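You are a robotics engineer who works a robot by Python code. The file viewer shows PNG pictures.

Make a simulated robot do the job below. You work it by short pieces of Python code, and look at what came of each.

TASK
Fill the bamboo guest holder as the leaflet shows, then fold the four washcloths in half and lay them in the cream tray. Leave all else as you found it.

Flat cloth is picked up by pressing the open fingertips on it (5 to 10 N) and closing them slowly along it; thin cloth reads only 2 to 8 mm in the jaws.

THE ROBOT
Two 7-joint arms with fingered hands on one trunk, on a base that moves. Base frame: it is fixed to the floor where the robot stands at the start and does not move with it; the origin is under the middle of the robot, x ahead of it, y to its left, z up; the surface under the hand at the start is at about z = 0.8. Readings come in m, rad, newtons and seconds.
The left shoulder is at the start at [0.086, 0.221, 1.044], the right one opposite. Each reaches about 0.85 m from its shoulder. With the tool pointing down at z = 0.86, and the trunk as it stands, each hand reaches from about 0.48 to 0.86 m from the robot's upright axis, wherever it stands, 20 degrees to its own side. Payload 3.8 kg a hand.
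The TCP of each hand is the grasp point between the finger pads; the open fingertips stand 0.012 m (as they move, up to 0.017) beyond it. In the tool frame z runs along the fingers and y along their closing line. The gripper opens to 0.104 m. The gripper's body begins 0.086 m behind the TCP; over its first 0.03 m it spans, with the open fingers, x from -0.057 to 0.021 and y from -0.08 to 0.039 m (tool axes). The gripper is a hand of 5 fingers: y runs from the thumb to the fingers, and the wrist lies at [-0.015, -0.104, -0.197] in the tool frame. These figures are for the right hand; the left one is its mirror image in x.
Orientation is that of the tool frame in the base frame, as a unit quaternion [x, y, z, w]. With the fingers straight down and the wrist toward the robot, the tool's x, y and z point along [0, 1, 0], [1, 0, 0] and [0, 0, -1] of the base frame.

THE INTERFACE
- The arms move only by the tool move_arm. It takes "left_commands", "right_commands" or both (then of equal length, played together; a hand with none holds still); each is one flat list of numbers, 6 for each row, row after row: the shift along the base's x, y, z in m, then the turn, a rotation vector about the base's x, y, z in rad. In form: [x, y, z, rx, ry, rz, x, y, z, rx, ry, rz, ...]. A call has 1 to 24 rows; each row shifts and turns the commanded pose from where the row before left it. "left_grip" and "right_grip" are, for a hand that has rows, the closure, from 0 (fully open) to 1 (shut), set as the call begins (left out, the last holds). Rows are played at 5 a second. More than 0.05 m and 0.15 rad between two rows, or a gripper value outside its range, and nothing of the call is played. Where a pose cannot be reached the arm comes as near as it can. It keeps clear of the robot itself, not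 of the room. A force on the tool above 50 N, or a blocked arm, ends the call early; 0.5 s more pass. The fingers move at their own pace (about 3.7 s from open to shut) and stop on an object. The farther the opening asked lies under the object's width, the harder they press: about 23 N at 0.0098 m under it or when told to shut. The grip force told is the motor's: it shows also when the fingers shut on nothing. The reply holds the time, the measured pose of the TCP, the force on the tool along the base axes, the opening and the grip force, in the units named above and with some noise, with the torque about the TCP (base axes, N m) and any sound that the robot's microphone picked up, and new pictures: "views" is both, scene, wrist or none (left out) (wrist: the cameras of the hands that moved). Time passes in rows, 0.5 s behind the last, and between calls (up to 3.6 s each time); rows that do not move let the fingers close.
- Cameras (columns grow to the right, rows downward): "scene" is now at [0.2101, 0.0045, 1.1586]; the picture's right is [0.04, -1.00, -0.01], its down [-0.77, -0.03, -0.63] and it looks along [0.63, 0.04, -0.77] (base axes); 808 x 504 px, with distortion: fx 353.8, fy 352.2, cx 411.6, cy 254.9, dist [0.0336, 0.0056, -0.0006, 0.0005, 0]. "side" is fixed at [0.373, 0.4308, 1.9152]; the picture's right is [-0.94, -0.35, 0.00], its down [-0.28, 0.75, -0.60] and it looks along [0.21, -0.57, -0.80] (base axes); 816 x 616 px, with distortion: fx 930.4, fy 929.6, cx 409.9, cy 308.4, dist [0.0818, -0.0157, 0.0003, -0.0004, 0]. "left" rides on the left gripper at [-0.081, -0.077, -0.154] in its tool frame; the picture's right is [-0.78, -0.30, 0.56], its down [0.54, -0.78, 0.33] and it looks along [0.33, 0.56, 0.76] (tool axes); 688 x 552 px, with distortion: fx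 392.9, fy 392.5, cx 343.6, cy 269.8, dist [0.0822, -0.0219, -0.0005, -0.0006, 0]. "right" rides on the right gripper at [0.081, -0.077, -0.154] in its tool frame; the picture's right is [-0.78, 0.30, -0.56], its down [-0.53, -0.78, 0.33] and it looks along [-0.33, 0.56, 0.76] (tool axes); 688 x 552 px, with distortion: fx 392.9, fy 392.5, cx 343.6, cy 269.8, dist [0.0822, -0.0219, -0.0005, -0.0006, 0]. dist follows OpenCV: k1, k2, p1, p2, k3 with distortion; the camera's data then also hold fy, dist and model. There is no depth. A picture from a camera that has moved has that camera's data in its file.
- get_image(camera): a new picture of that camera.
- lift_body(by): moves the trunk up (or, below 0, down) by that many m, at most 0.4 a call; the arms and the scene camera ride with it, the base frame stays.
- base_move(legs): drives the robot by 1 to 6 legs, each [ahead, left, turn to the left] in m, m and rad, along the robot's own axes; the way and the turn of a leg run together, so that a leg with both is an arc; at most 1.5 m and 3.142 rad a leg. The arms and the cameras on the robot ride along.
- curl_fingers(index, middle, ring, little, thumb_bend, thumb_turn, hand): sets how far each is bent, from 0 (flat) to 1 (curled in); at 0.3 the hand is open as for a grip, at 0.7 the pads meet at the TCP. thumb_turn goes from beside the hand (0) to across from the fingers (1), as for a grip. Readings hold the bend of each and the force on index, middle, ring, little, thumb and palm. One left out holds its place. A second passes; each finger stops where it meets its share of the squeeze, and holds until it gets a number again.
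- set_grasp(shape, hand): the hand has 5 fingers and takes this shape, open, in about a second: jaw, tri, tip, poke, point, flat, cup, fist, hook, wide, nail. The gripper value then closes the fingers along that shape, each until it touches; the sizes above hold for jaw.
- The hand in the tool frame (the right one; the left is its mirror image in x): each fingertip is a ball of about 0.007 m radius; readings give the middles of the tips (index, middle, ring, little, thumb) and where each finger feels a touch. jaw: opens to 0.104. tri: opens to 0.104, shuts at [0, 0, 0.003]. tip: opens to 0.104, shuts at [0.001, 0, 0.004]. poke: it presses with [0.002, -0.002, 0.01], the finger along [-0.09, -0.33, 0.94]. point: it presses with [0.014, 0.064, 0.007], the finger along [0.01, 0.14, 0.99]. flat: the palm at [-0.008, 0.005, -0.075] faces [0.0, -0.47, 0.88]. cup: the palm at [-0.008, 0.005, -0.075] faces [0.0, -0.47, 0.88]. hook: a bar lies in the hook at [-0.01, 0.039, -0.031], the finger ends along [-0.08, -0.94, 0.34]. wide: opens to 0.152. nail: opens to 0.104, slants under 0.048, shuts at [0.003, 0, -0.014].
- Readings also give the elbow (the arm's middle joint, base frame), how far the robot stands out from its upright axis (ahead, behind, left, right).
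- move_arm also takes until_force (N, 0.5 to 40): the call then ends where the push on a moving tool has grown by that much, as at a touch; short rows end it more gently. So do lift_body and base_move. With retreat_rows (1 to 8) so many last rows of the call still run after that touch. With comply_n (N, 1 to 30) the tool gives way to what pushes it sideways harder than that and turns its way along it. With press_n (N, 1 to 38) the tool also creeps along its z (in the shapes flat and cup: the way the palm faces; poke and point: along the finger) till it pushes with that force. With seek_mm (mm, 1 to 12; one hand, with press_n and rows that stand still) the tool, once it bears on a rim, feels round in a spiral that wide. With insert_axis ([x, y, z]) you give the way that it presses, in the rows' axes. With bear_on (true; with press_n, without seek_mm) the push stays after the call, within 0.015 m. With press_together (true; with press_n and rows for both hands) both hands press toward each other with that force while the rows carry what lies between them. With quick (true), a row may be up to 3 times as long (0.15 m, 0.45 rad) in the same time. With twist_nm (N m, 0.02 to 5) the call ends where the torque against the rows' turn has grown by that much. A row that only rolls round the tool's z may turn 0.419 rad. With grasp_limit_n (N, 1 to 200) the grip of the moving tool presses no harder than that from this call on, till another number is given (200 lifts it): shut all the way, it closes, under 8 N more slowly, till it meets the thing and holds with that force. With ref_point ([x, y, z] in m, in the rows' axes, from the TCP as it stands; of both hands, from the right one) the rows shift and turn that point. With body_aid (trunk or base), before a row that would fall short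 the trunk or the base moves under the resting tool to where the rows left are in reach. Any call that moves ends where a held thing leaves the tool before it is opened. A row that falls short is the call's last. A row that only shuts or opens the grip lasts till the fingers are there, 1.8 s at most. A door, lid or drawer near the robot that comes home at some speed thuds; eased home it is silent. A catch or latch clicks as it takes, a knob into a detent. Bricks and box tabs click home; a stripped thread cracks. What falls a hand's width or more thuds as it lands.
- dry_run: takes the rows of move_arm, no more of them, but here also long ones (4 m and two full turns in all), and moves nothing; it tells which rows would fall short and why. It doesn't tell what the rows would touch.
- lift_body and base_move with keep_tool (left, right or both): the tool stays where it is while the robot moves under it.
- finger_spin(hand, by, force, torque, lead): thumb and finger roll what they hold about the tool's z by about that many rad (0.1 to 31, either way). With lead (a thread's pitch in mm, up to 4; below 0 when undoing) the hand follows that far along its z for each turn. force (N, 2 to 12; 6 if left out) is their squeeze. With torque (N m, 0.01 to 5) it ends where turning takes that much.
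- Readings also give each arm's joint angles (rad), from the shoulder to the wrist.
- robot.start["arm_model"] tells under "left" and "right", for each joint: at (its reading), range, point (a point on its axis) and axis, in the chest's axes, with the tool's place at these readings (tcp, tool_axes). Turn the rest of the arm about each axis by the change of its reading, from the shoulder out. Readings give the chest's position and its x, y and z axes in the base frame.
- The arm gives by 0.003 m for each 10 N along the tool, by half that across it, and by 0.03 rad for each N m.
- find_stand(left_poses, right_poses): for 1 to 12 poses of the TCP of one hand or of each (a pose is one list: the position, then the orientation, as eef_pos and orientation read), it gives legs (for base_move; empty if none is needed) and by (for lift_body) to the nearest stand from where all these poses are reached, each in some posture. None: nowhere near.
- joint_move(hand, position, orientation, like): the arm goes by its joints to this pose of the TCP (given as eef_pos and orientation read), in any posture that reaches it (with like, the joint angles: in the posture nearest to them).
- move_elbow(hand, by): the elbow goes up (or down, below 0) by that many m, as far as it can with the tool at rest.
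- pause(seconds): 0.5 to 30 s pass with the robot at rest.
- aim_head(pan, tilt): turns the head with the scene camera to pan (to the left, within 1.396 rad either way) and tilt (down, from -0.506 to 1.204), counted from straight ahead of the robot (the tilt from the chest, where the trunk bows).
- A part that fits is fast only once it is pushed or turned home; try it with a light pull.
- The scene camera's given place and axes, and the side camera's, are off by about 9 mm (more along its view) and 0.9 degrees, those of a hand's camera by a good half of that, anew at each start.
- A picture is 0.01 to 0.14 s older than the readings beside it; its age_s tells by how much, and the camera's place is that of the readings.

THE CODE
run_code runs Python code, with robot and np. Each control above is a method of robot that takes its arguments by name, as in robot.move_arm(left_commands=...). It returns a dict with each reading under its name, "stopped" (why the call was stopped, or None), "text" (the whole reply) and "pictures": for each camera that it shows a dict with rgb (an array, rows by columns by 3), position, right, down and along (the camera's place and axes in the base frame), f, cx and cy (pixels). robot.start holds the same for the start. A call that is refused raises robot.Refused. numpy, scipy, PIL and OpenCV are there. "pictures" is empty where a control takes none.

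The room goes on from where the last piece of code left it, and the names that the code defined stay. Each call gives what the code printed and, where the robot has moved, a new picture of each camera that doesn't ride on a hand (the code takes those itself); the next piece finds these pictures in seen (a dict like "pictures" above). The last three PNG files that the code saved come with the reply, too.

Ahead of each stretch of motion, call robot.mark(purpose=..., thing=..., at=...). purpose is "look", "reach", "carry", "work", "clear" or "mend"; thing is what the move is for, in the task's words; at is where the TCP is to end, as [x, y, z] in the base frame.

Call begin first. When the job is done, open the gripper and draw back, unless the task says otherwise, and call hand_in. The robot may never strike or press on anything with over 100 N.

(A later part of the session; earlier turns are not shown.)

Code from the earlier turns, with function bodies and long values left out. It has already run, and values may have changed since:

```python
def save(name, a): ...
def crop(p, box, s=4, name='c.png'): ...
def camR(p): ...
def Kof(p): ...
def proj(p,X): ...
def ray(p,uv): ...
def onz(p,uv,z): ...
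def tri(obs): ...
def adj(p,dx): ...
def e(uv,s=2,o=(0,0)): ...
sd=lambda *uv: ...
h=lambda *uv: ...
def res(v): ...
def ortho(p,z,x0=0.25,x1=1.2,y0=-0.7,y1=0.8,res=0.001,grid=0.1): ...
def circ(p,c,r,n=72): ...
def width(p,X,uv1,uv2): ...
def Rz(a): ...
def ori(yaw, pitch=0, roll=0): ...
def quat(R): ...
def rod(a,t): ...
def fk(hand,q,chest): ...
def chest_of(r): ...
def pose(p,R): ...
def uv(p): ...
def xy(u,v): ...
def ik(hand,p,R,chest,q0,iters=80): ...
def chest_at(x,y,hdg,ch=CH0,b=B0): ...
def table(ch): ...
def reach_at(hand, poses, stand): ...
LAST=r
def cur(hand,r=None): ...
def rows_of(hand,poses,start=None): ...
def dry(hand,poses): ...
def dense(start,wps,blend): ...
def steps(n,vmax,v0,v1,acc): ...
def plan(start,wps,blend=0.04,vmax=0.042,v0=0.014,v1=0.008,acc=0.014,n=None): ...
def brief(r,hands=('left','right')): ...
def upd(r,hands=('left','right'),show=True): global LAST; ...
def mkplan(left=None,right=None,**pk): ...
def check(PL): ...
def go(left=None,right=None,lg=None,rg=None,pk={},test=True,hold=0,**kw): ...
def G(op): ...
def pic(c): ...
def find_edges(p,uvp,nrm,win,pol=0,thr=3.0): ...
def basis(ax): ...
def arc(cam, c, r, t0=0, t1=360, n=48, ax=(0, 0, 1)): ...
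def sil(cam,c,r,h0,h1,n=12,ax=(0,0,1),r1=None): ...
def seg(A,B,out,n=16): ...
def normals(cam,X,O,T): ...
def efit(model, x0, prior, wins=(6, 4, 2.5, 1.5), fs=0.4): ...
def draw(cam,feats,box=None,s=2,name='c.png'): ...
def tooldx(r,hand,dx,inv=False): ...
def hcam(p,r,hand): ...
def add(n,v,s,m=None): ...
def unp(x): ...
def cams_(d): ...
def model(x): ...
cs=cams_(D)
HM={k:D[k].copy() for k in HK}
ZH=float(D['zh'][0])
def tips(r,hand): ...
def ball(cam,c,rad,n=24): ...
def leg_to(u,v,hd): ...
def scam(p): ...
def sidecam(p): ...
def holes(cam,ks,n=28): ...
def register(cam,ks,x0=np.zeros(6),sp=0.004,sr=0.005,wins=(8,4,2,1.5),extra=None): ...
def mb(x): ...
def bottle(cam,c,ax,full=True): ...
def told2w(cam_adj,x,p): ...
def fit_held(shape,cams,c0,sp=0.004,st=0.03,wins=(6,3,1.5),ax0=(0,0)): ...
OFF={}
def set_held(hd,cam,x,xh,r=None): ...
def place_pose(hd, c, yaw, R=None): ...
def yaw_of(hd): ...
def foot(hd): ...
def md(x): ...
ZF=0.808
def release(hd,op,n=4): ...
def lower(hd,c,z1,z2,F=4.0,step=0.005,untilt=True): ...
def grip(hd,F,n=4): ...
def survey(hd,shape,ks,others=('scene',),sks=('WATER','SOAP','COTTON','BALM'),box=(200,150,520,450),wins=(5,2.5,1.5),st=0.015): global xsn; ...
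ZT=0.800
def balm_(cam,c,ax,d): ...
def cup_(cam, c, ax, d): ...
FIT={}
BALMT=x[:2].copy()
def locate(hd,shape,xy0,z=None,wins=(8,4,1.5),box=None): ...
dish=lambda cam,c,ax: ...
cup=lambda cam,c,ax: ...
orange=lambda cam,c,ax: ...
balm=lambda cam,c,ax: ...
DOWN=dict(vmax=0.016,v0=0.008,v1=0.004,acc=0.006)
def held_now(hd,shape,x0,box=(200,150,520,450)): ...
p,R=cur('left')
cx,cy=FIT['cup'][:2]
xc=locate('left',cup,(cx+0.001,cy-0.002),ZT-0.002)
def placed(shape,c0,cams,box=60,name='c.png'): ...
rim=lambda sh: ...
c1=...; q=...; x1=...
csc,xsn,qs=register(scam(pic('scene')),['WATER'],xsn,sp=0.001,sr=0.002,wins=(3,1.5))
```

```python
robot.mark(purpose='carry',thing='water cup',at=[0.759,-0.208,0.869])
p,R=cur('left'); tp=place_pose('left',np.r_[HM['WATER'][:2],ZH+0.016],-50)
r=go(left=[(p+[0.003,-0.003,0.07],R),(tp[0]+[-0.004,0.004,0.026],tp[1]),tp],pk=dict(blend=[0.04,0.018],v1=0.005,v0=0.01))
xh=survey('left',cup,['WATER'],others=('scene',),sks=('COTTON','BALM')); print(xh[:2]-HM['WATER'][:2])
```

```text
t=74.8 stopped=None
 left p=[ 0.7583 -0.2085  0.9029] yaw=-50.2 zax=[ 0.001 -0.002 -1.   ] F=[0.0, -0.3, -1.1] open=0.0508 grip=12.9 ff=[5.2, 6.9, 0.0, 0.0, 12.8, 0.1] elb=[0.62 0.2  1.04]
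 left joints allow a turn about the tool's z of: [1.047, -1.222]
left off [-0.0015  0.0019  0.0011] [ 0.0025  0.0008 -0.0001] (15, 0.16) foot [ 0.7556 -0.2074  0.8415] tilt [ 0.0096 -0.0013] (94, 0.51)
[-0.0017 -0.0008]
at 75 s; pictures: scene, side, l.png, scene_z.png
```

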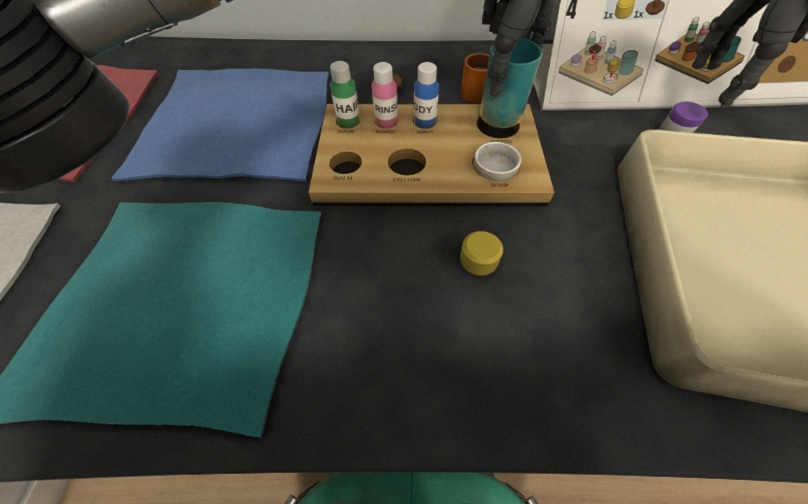

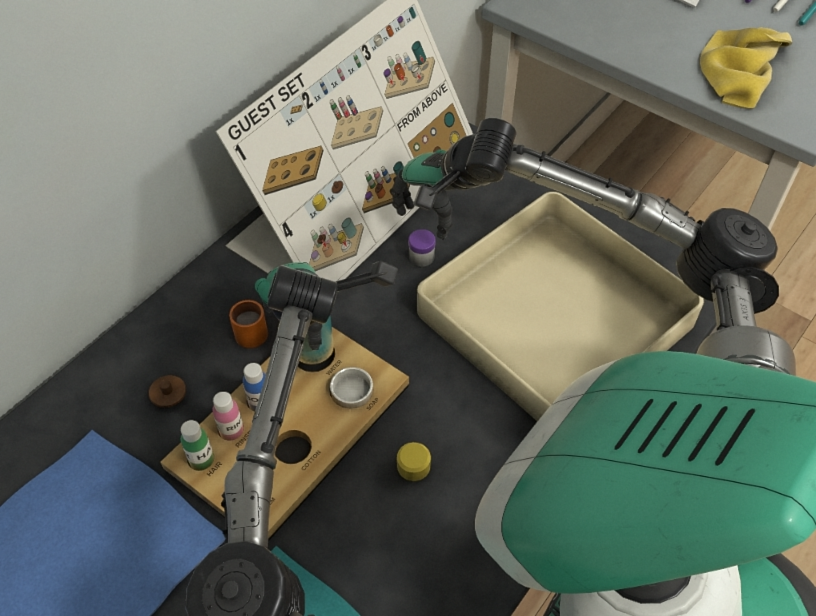

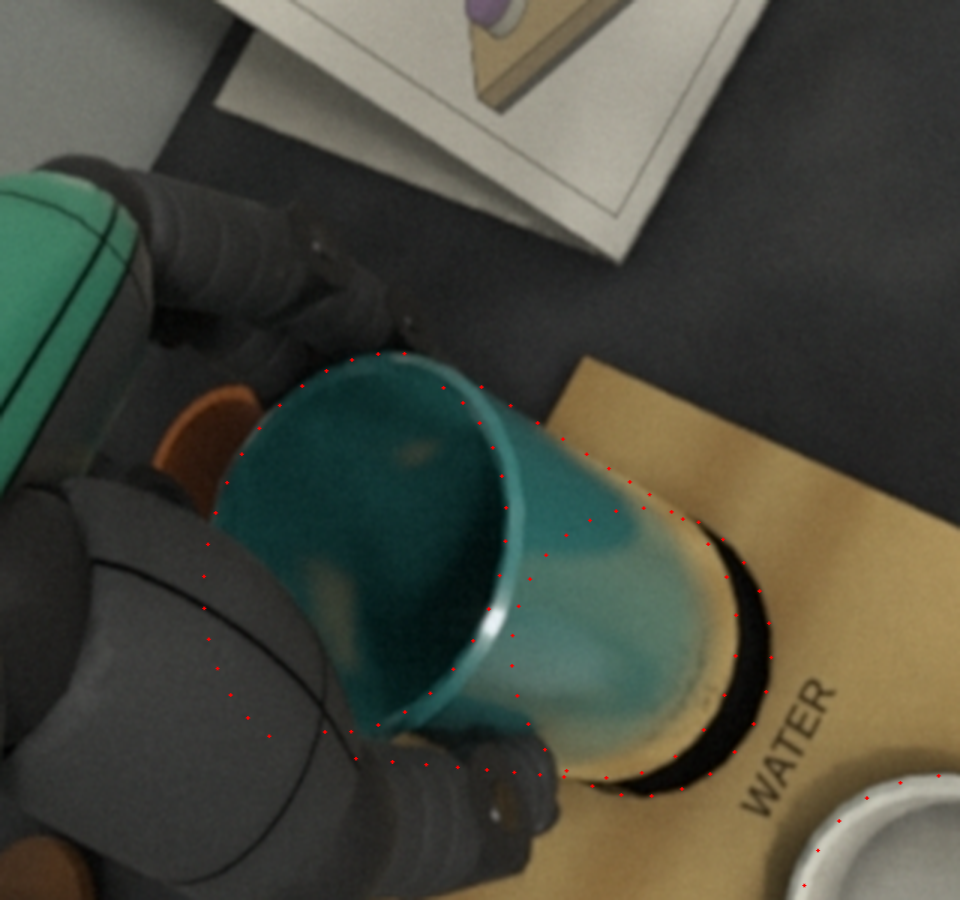

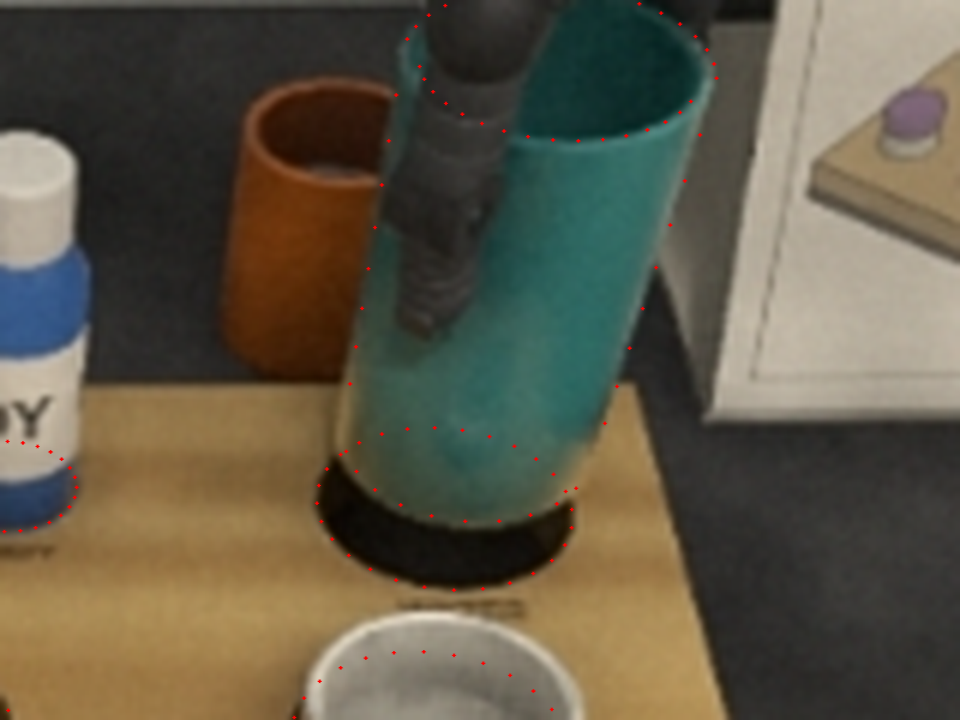

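```python
r=lower('left',HM['WATER'][:2]+[-0.0011,-0.0004],ZH+0.010,ZF-0.005,F=3.5,step=0.0045,untilt=False)
```

```text
t=77.2 stopped=stopped in row 9 (left hand): the force on the tool changed by as much as was asked; the commanded pose now lies on the row's line, as far along as the tool got
 left p=[ 0.759  -0.2084  0.8705] yaw=-50.2 zax=[ 0.003 -0.003 -1.   ] F=[0.2, -0.4, 0.2] open=0.0510 grip=12.5 ff=[6.2, 7.0, 0.0, 0.1, 12.7, 0.0] elb=[0.62 0.2  1.03]
 left joints allow a turn about the tool's z of: [1.047, -1.222] | stopped in row 9 (left hand): the force on the tool changed by as much as was asked; the commanded pose now lies on the row's line, as far along as the tool got
foot [ 0.7565 -0.2074  0.8091]
at 77 s; pictures: scene, side
```

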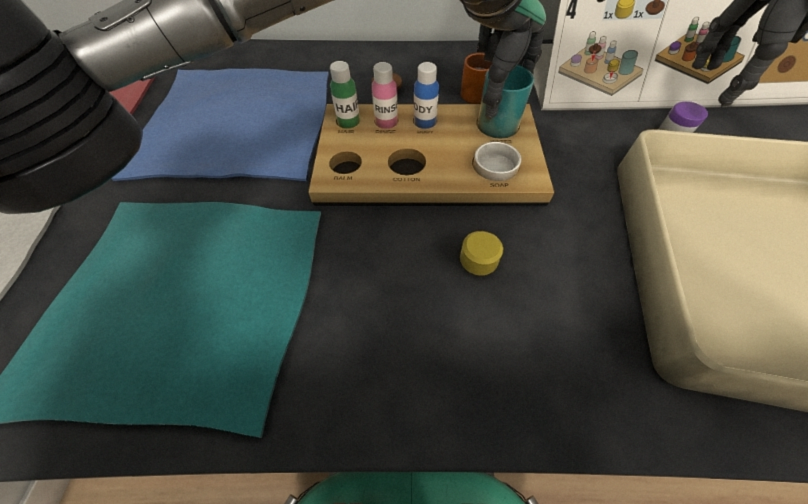

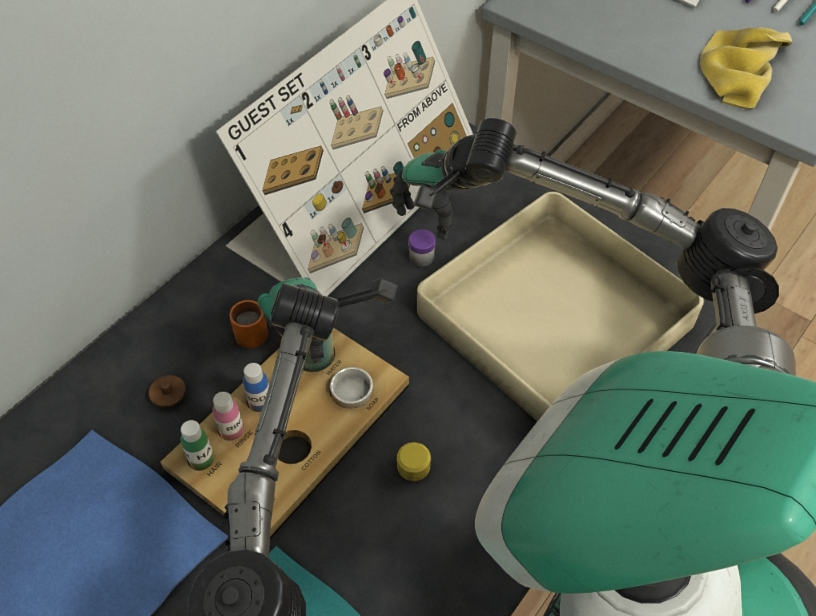

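```python
robot.mark(purpose='clear',thing='water cup',at=[0.82,0.22,0.95])
r=release('left',0.072,3)
p,R=cur('left')
r=go(left=[(p+[0,0.002,0.085],ori(-50)),((0.82,0.22,0.95),ori(-35))],pk=dict(blend=[0.035]))
robot.mark(purpose='reach',thing='balm jar',at=[BALMT[0],BALMT[1],0.837])
r=go(right=[((BALMT[0],BALMT[1],0.87),ori(-24)),((BALMT[0],BALMT[1],0.8375),ori(-24))],pk=DOWN)
r=grip('right',12)
xh=held_now('right',balm,np.r_[BALMT,ZT])
```

```text
t=78.9 stopped=None
 left p=[ 0.7592 -0.2081  0.8704] yaw=-50.2 zax=[ 0.003 -0.003 -1.   ] F=[0.2, 0.0, 0.1] open=0.0718 grip=0.0 ff=[0.0, 0.1, 0.0, 0.0, 0.0, 0.0] elb=[0.62 0.2  1.03]
 left joints allow a turn about the tool's z of: [1.047, -1.222]
t=82.4 stopped=None
 left p=[0.8203 0.2205 0.9494] yaw=-35.1 zax=[-0.003 -0.004 -1.   ] F=[-0.2, 0.0, 0.1] open=0.0718 grip=0.1 ff=[0.0, 0.1, 0.1, 0.0, 0.1, 0.0] elb=[0.52 0.51 1.04]
 left joints allow a turn about the tool's z of: [1.745, -2.967]
t=84.0 stopped=None
 right p=[ 0.6862 -0.4491  0.8374] yaw=-23.8 zax=[ 0.002 -0.003 -1.   ] F=[-0.3, 0.2, 0.1] open=0.0598 grip=0.0 ff=[0.1, 0.0, 0.0, 0.0, 0.0, 0.0] elb=[ 0.26 -0.43  0.98]
 right joints allow a turn about the tool's z of: [2.269, -1.745]
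t=86.4 stopped=None
 right p=[ 0.6862 -0.4492  0.8375] yaw=-23.8 zax=[ 0.002 -0.003 -1.   ] F=[-0.3, 0.2, 0.1] open=0.0329 grip=11.9 ff=[5.9, 5.2, 0.0, 0.0, 10.7, 0.1] elb=[ 0.26 -0.43  0.98]
 right joints allow a turn about the tool's z of: [2.269, -1.745]
[[0.0087, 0.0229, 0.0039], [-0.0091, 0.0214, 0.0039], [-0.025, -0.0068, -0.0636], [-0.0357, -0.007, -0.069], [0.0001, -0.0268, 0.0026]]
held [ 0.6857 -0.4493  0.8012  0.0024  0.0086] (34, 0.23) rel [-0.0005 -0.0001 -0.0363]
at 86 s; pictures: scene, side, r.png
```

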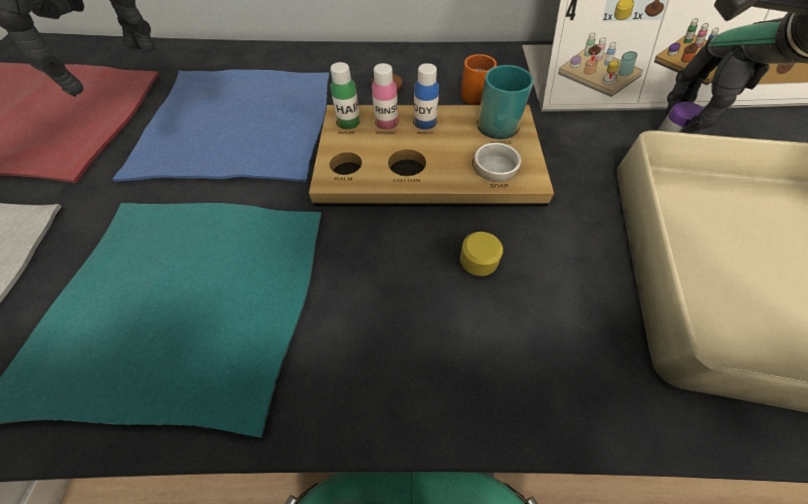

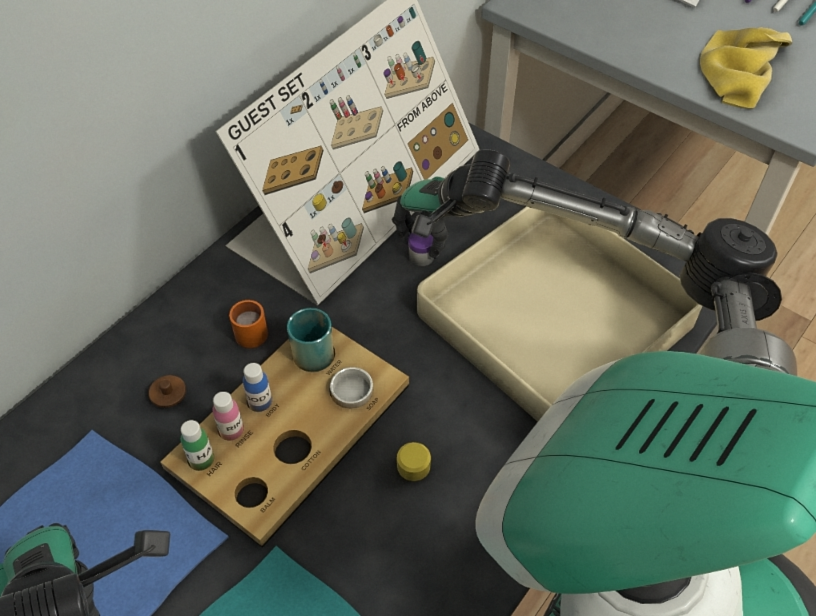

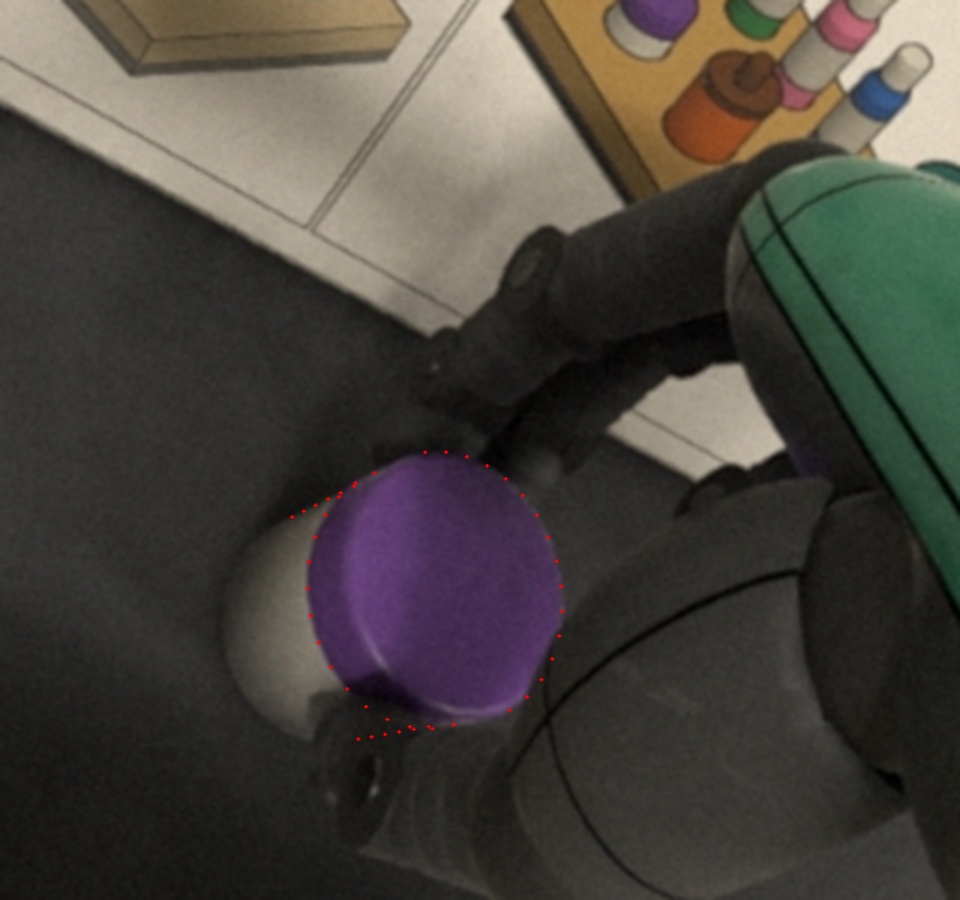

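```python
robot.mark(purpose='carry',thing='balm jar',at=[0.744,0.015,0.846])
p,R=cur('right'); tp=place_pose('right',np.r_[HM['BALM'][:2],ZH+0.010],12)
r=go(right=[(p+[-0.002,0.003,0.085],R),((0.665,-0.19,0.93),ori(0)),(tp[0]+[-0.005,-0.003,0.035],tp[1]),tp],pk=dict(blend=[0.035,0.1,0.025],v1=0.005,v0=0.01))
xh=survey('right',balm,['BALM'],others=('scene','side'),sks=('COTTON',)); print(xh[:2]-HM['BALM'][:2])
```

```text
t=90.8 stopped=None
 right p=[0.7446 0.0153 0.8719] yaw=12.0 zax=[ 0.003  0.007 -1.   ] F=[-0.3, 0.3, -0.5] open=0.0321 grip=11.9 ff=[6.1, 5.6, 0.0, 0.0, 11.1, 0.0] elb=[ 0.46 -0.28  0.97]
 right joints allow a turn about the tool's z of: [1.92, -2.094]
right off [ 0.0009 -0.0018 -0.0006] [ 0.0004  0.     -0.0029] (13, 0.13) foot [0.7454 0.014  0.8346] tilt [-0.0013 -0.0038] (110, 0.31)
[0.0012 0.0003]
at 91 s; pictures: scene, side, r.png, scene_z.png, side_z.png
```

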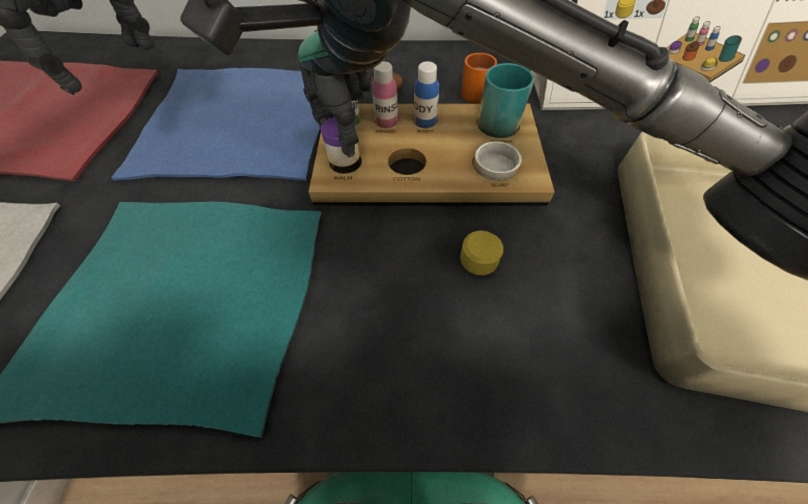

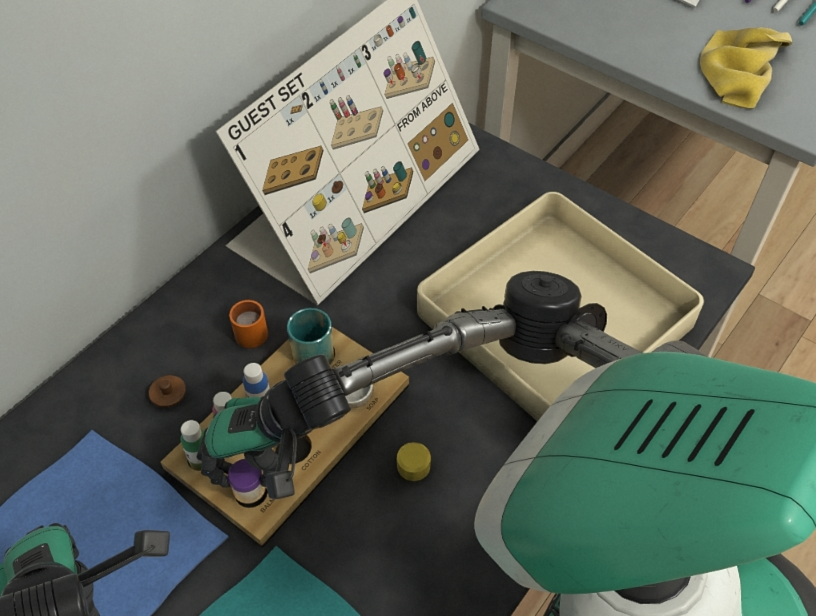

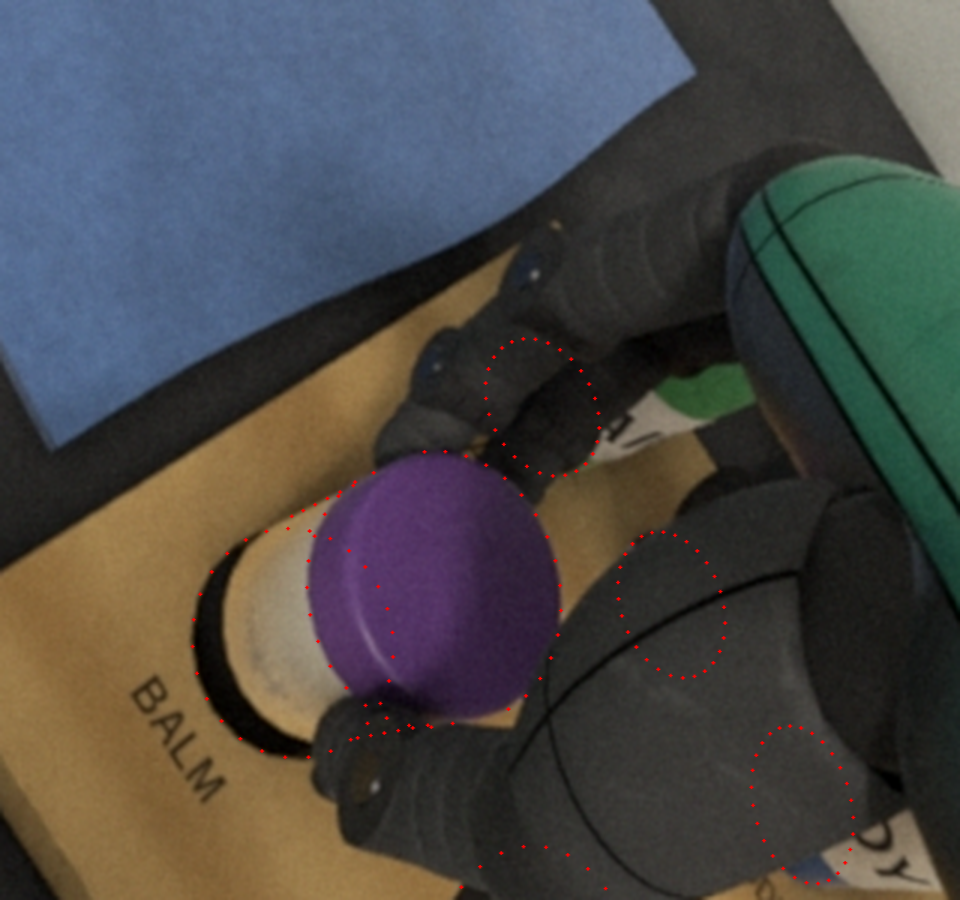

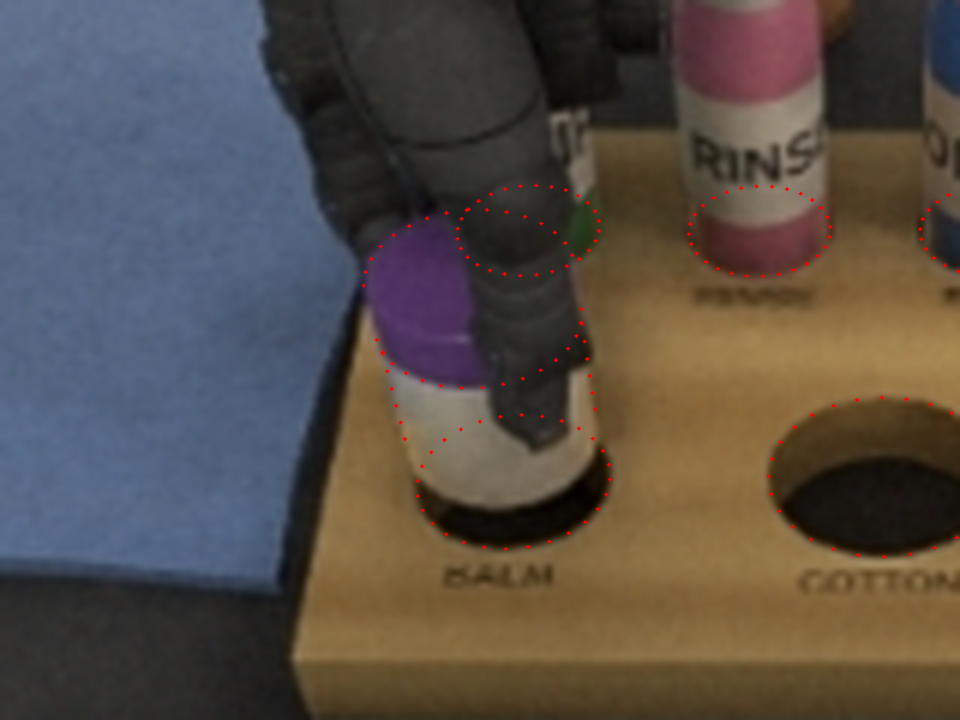

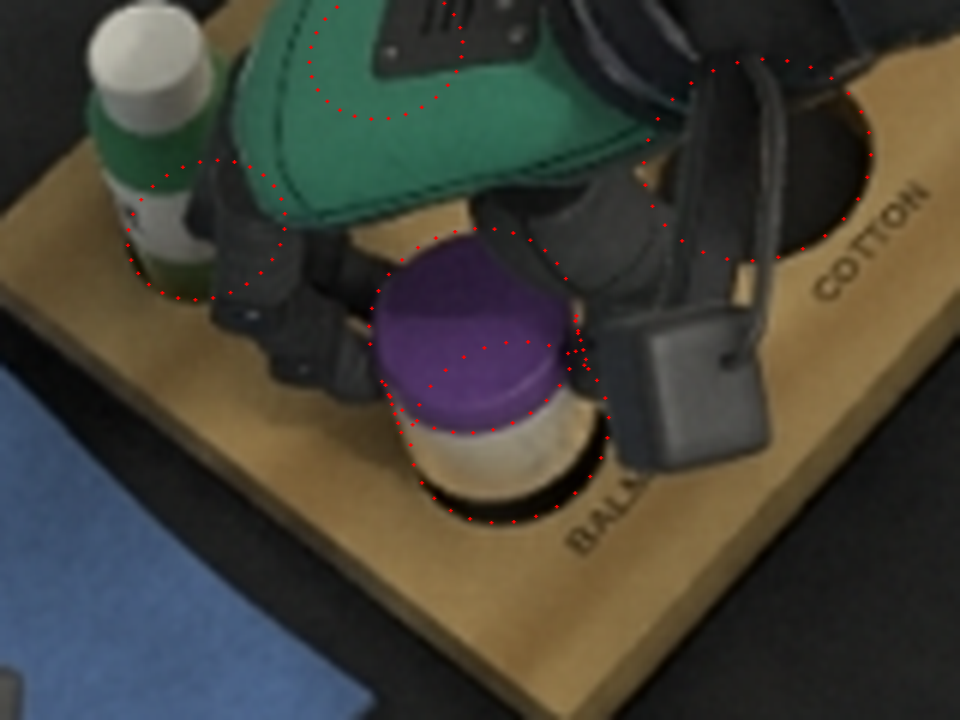

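```python
r=lower('right',HM['BALM'][:2]+[0.0004,0],ZH+0.006,ZF-0.005,F=3.5,step=0.0045,untilt=False)
```

```text
t=93.1 stopped=stopped in row 8 (right hand): the force on the tool changed by as much as was asked; the commanded pose now lies on the row's line, as far along as the tool got
 right p=[0.7438 0.0153 0.8447] yaw=12.0 zax=[ 0.003  0.007 -1.   ] F=[0.1, 0.3, 0.6] open=0.0324 grip=11.5 ff=[6.2, 5.8, 0.0, 0.0, 11.2, 0.0] elb=[ 0.46 -0.28  0.96]
 right joints allow a turn about the tool's z of: [1.92, -2.094] | stopped in row 8 (right hand): the force on the tool changed by as much as was asked; the commanded pose now lies on the row's line, as far along as the tool got
foot [0.7446 0.014  0.8074]
at 93 s; pictures: scene, side
```

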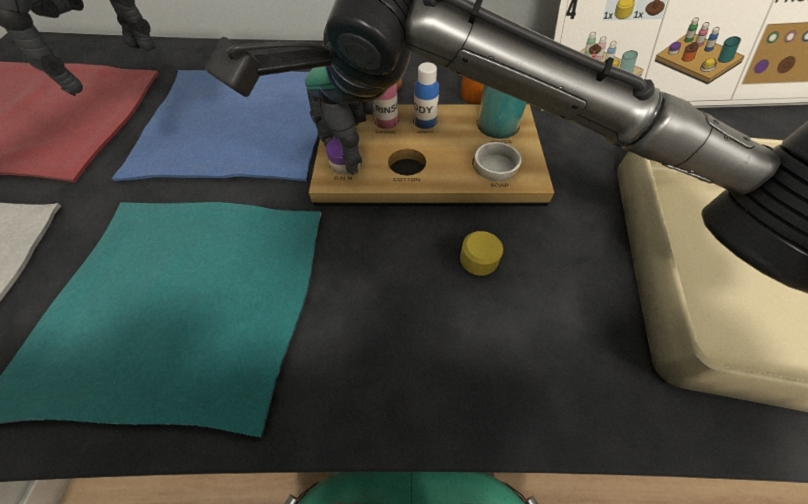

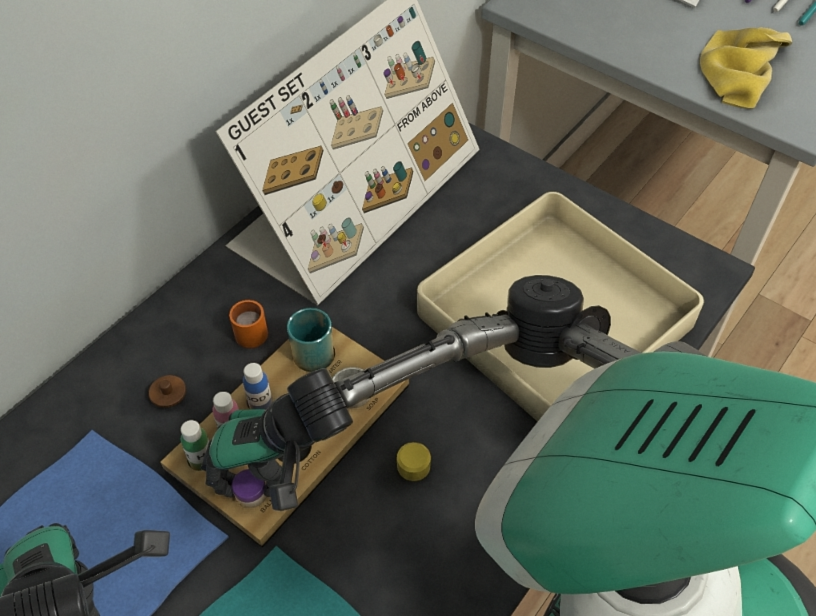

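```python
robot.mark(purpose='clear',thing='balm jar',at=[0.74,0.015,0.945])
r=release('right',0.052,3)
p,R=cur('right'); ox,oy=FIT['orange'][:2]
robot.mark(purpose='reach',thing='orange cotton jar',at=[ox,oy,0.846])
r=go(right=[(p+[-0.005,0,0.11],ori(10)),((ox,oy,0.95),ori(-15)),((ox,oy,0.895),ori(-15))],rg=G(0.063),pk=dict(blend=[0.035,0.035]))
xo=locate('right',orange,(ox,oy+0.001))
```

```text
t=95.0 stopped=None
 right p=[0.7439 0.0153 0.8443] yaw=12.0 zax=[ 0.002  0.009 -1.   ] F=[-0.3, 0.3, 0.1] open=0.0517 grip=0.1 ff=[0.0, 0.1, 0.0, 0.0, 0.1, 0.1] elb=[ 0.46 -0.28  0.96]
 right joints allow a turn about the tool's z of: [1.92, -2.094]
t=98.7 stopped=None
 right p=[ 0.8643 -0.2202  0.8946] yaw=-15.0 zax=[-0.01   0.003 -1.   ] F=[0.1, 0.3, 0.2] open=0.0634 grip=0.0 ff=[0.1, 0.0, 0.0, 0.0, 0.0, 0.1] elb=[ 0.46 -0.3   1.01]
 right joints allow a turn about the tool's z of: [1.047, -1.047]
told [ 0.8661 -0.2193  0.8013] (60, 0.16)
at 99 s; pictures: scene, side, r.png
```

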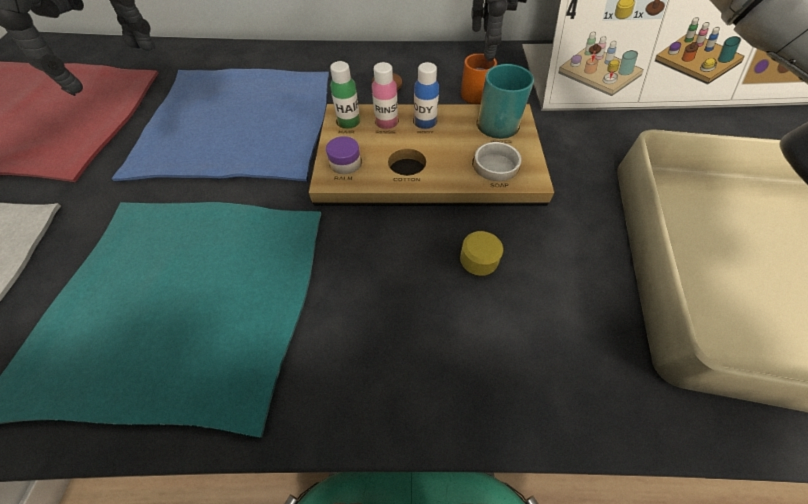

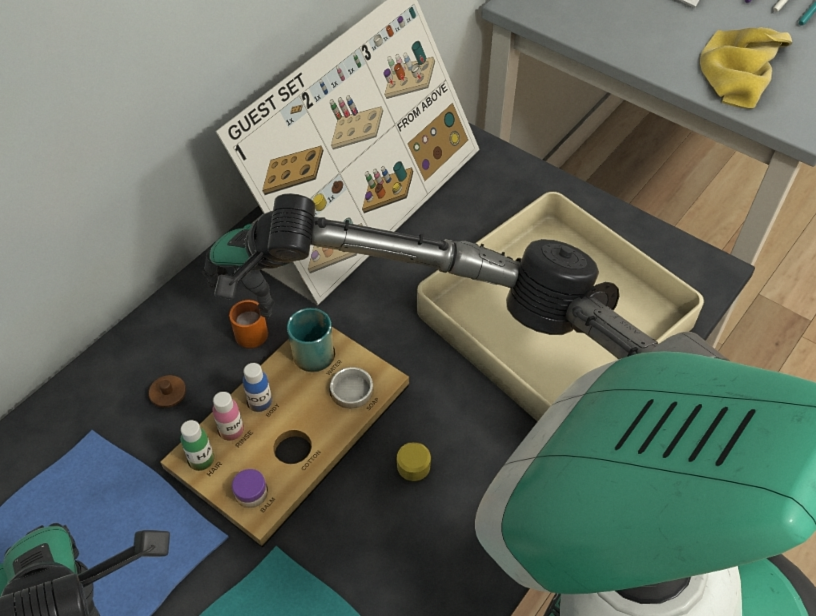

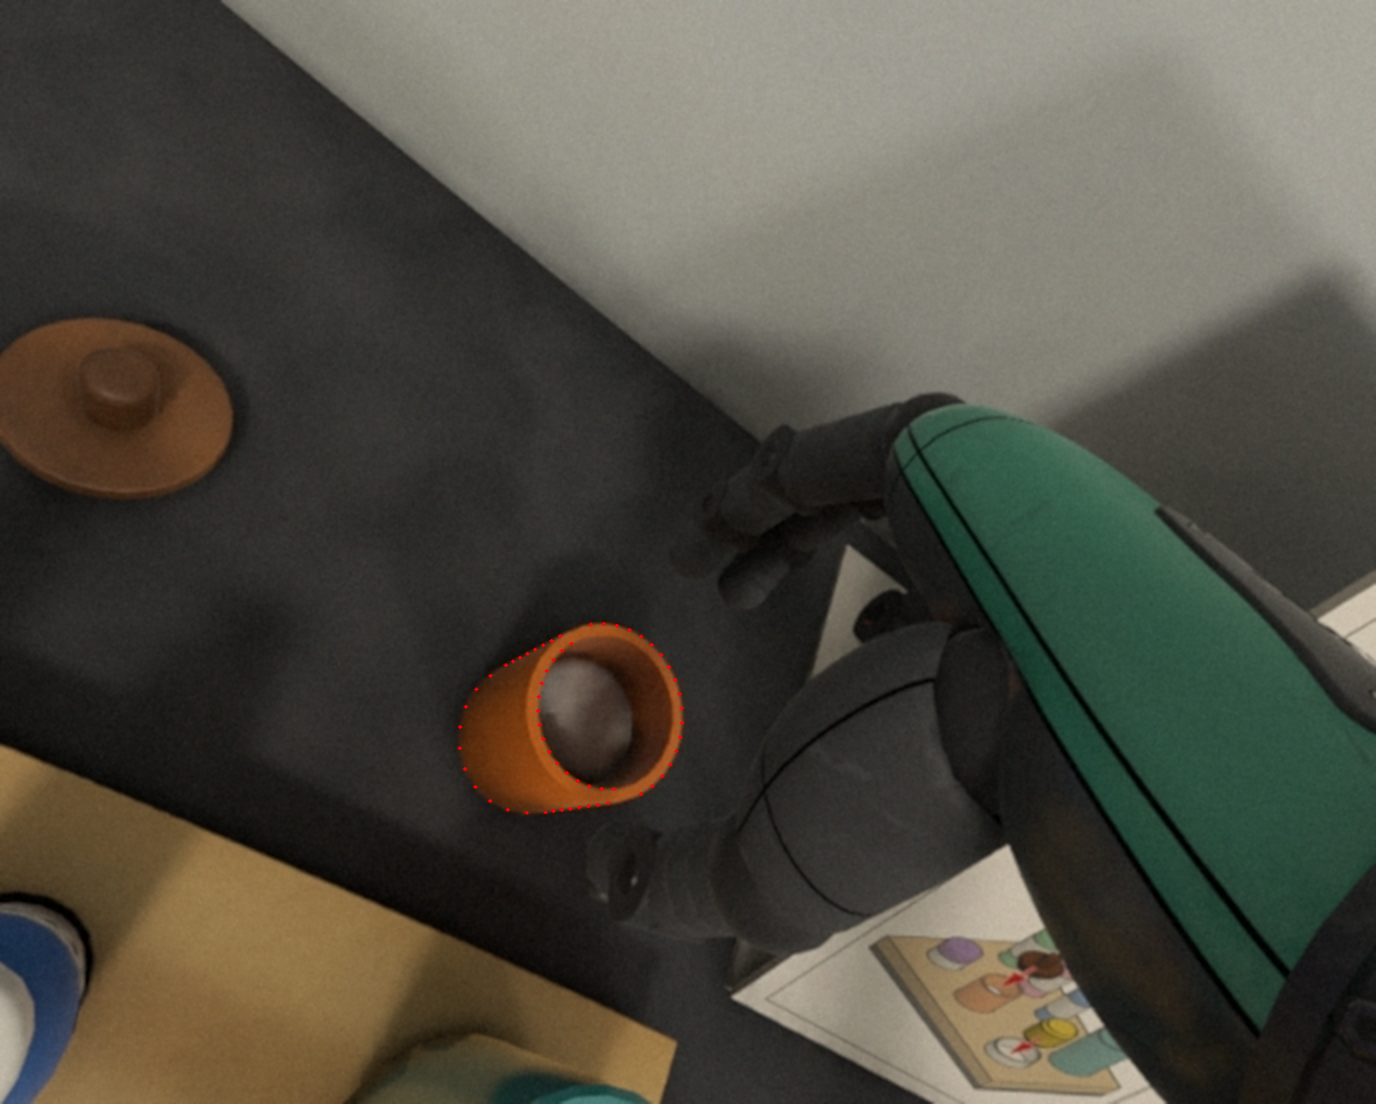

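```python
VO=dict(p=pic('right'),r=LAST)
r=go(right=[((xo[0],xo[1],0.847),ori(-15))],pk=DOWN)
r=grip('right',12)
xh=held_now('right',orange,xo)
assert r['right_finger_force']>8 and 0.035<r['right_opening']<0.046
robot.mark(purpose='carry',thing='orange cotton jar',at=[0.722,-0.062,0.855])
p,R=cur('right'); tp=place_pose('right',np.r_[HM['COTTON'][:2],ZH+0.010],-10)
r=go(right=[(p+[0,0,0.125],R),(np.r_[tp[0][:2]+[-0.003,0.001],0.972],tp[1]),tp],pk=dict(blend=[0.035,0.035],v1=0.005,v0=0.01))
xh=survey('right',orange,['COTTON'],others=('scene','side'),sks=('COTTON',)); print(xh[:2]-HM['COTTON'][:2])
```

```text
t=100.4 stopped=None
 right p=[ 0.8659 -0.2185  0.8476] yaw=-14.9 zax=[ 0.001 -0.002 -1.   ] F=[-0.2, 0.1, -0.1] open=0.0634 grip=0.1 ff=[0.0, 0.0, 0.0, 0.1, 0.0, 0.0] elb=[ 0.45 -0.3   0.98]
 right joints allow a turn about the tool's z of: [1.047, -1.047]
t=102.3 stopped=None
 right p=[ 0.8663 -0.2185  0.8479] yaw=-14.9 zax=[ 0.001 -0.002 -1.   ] F=[-0.2, 0.2, 0.0] open=0.0398 grip=12.2 ff=[5.7, 6.2, 0.1, 0.0, 11.8, 0.0] elb=[ 0.45 -0.3   0.98]
 right joints allow a turn about the tool's z of: [1.047, -1.047]
[[0.0086, 0.0262, 0.0032], [-0.0082, 0.0266, 0.0041], [-0.0236, -0.0068, -0.0619], [-0.0365, -0.0078, -0.068], [0.0, -0.028, 0.0031]]
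held [ 0.866  -0.2186  0.8014 -0.0028 -0.0001] (48, 0.13) rel [-0.0003 -0.0001 -0.0465]
t=105.6 stopped=None
 right p=[ 0.7224 -0.0607  0.8828] yaw=-9.8 zax=[ 0.001 -0.002 -1.   ] F=[-0.3, 0.1, -0.4] open=0.0396 grip=12.0 ff=[5.5, 6.2, 0.0, 0.0, 11.9, 0.0] elb=[ 0.44 -0.32  0.98]
 right joints allow a turn about the tool's z of: [2.269, -2.793]
right off [ 0.0007 -0.0011 -0.0009] [ 0.0007  0.0001 -0.0028] (14, 0.1) foot [ 0.7224 -0.0615  0.8355] tilt [ 0.0054 -0.0065] (155, 0.26)
[-0.0005  0.0015]
at 106 s; pictures: scene, side, r.png, scene_z.png, side_z.png
```

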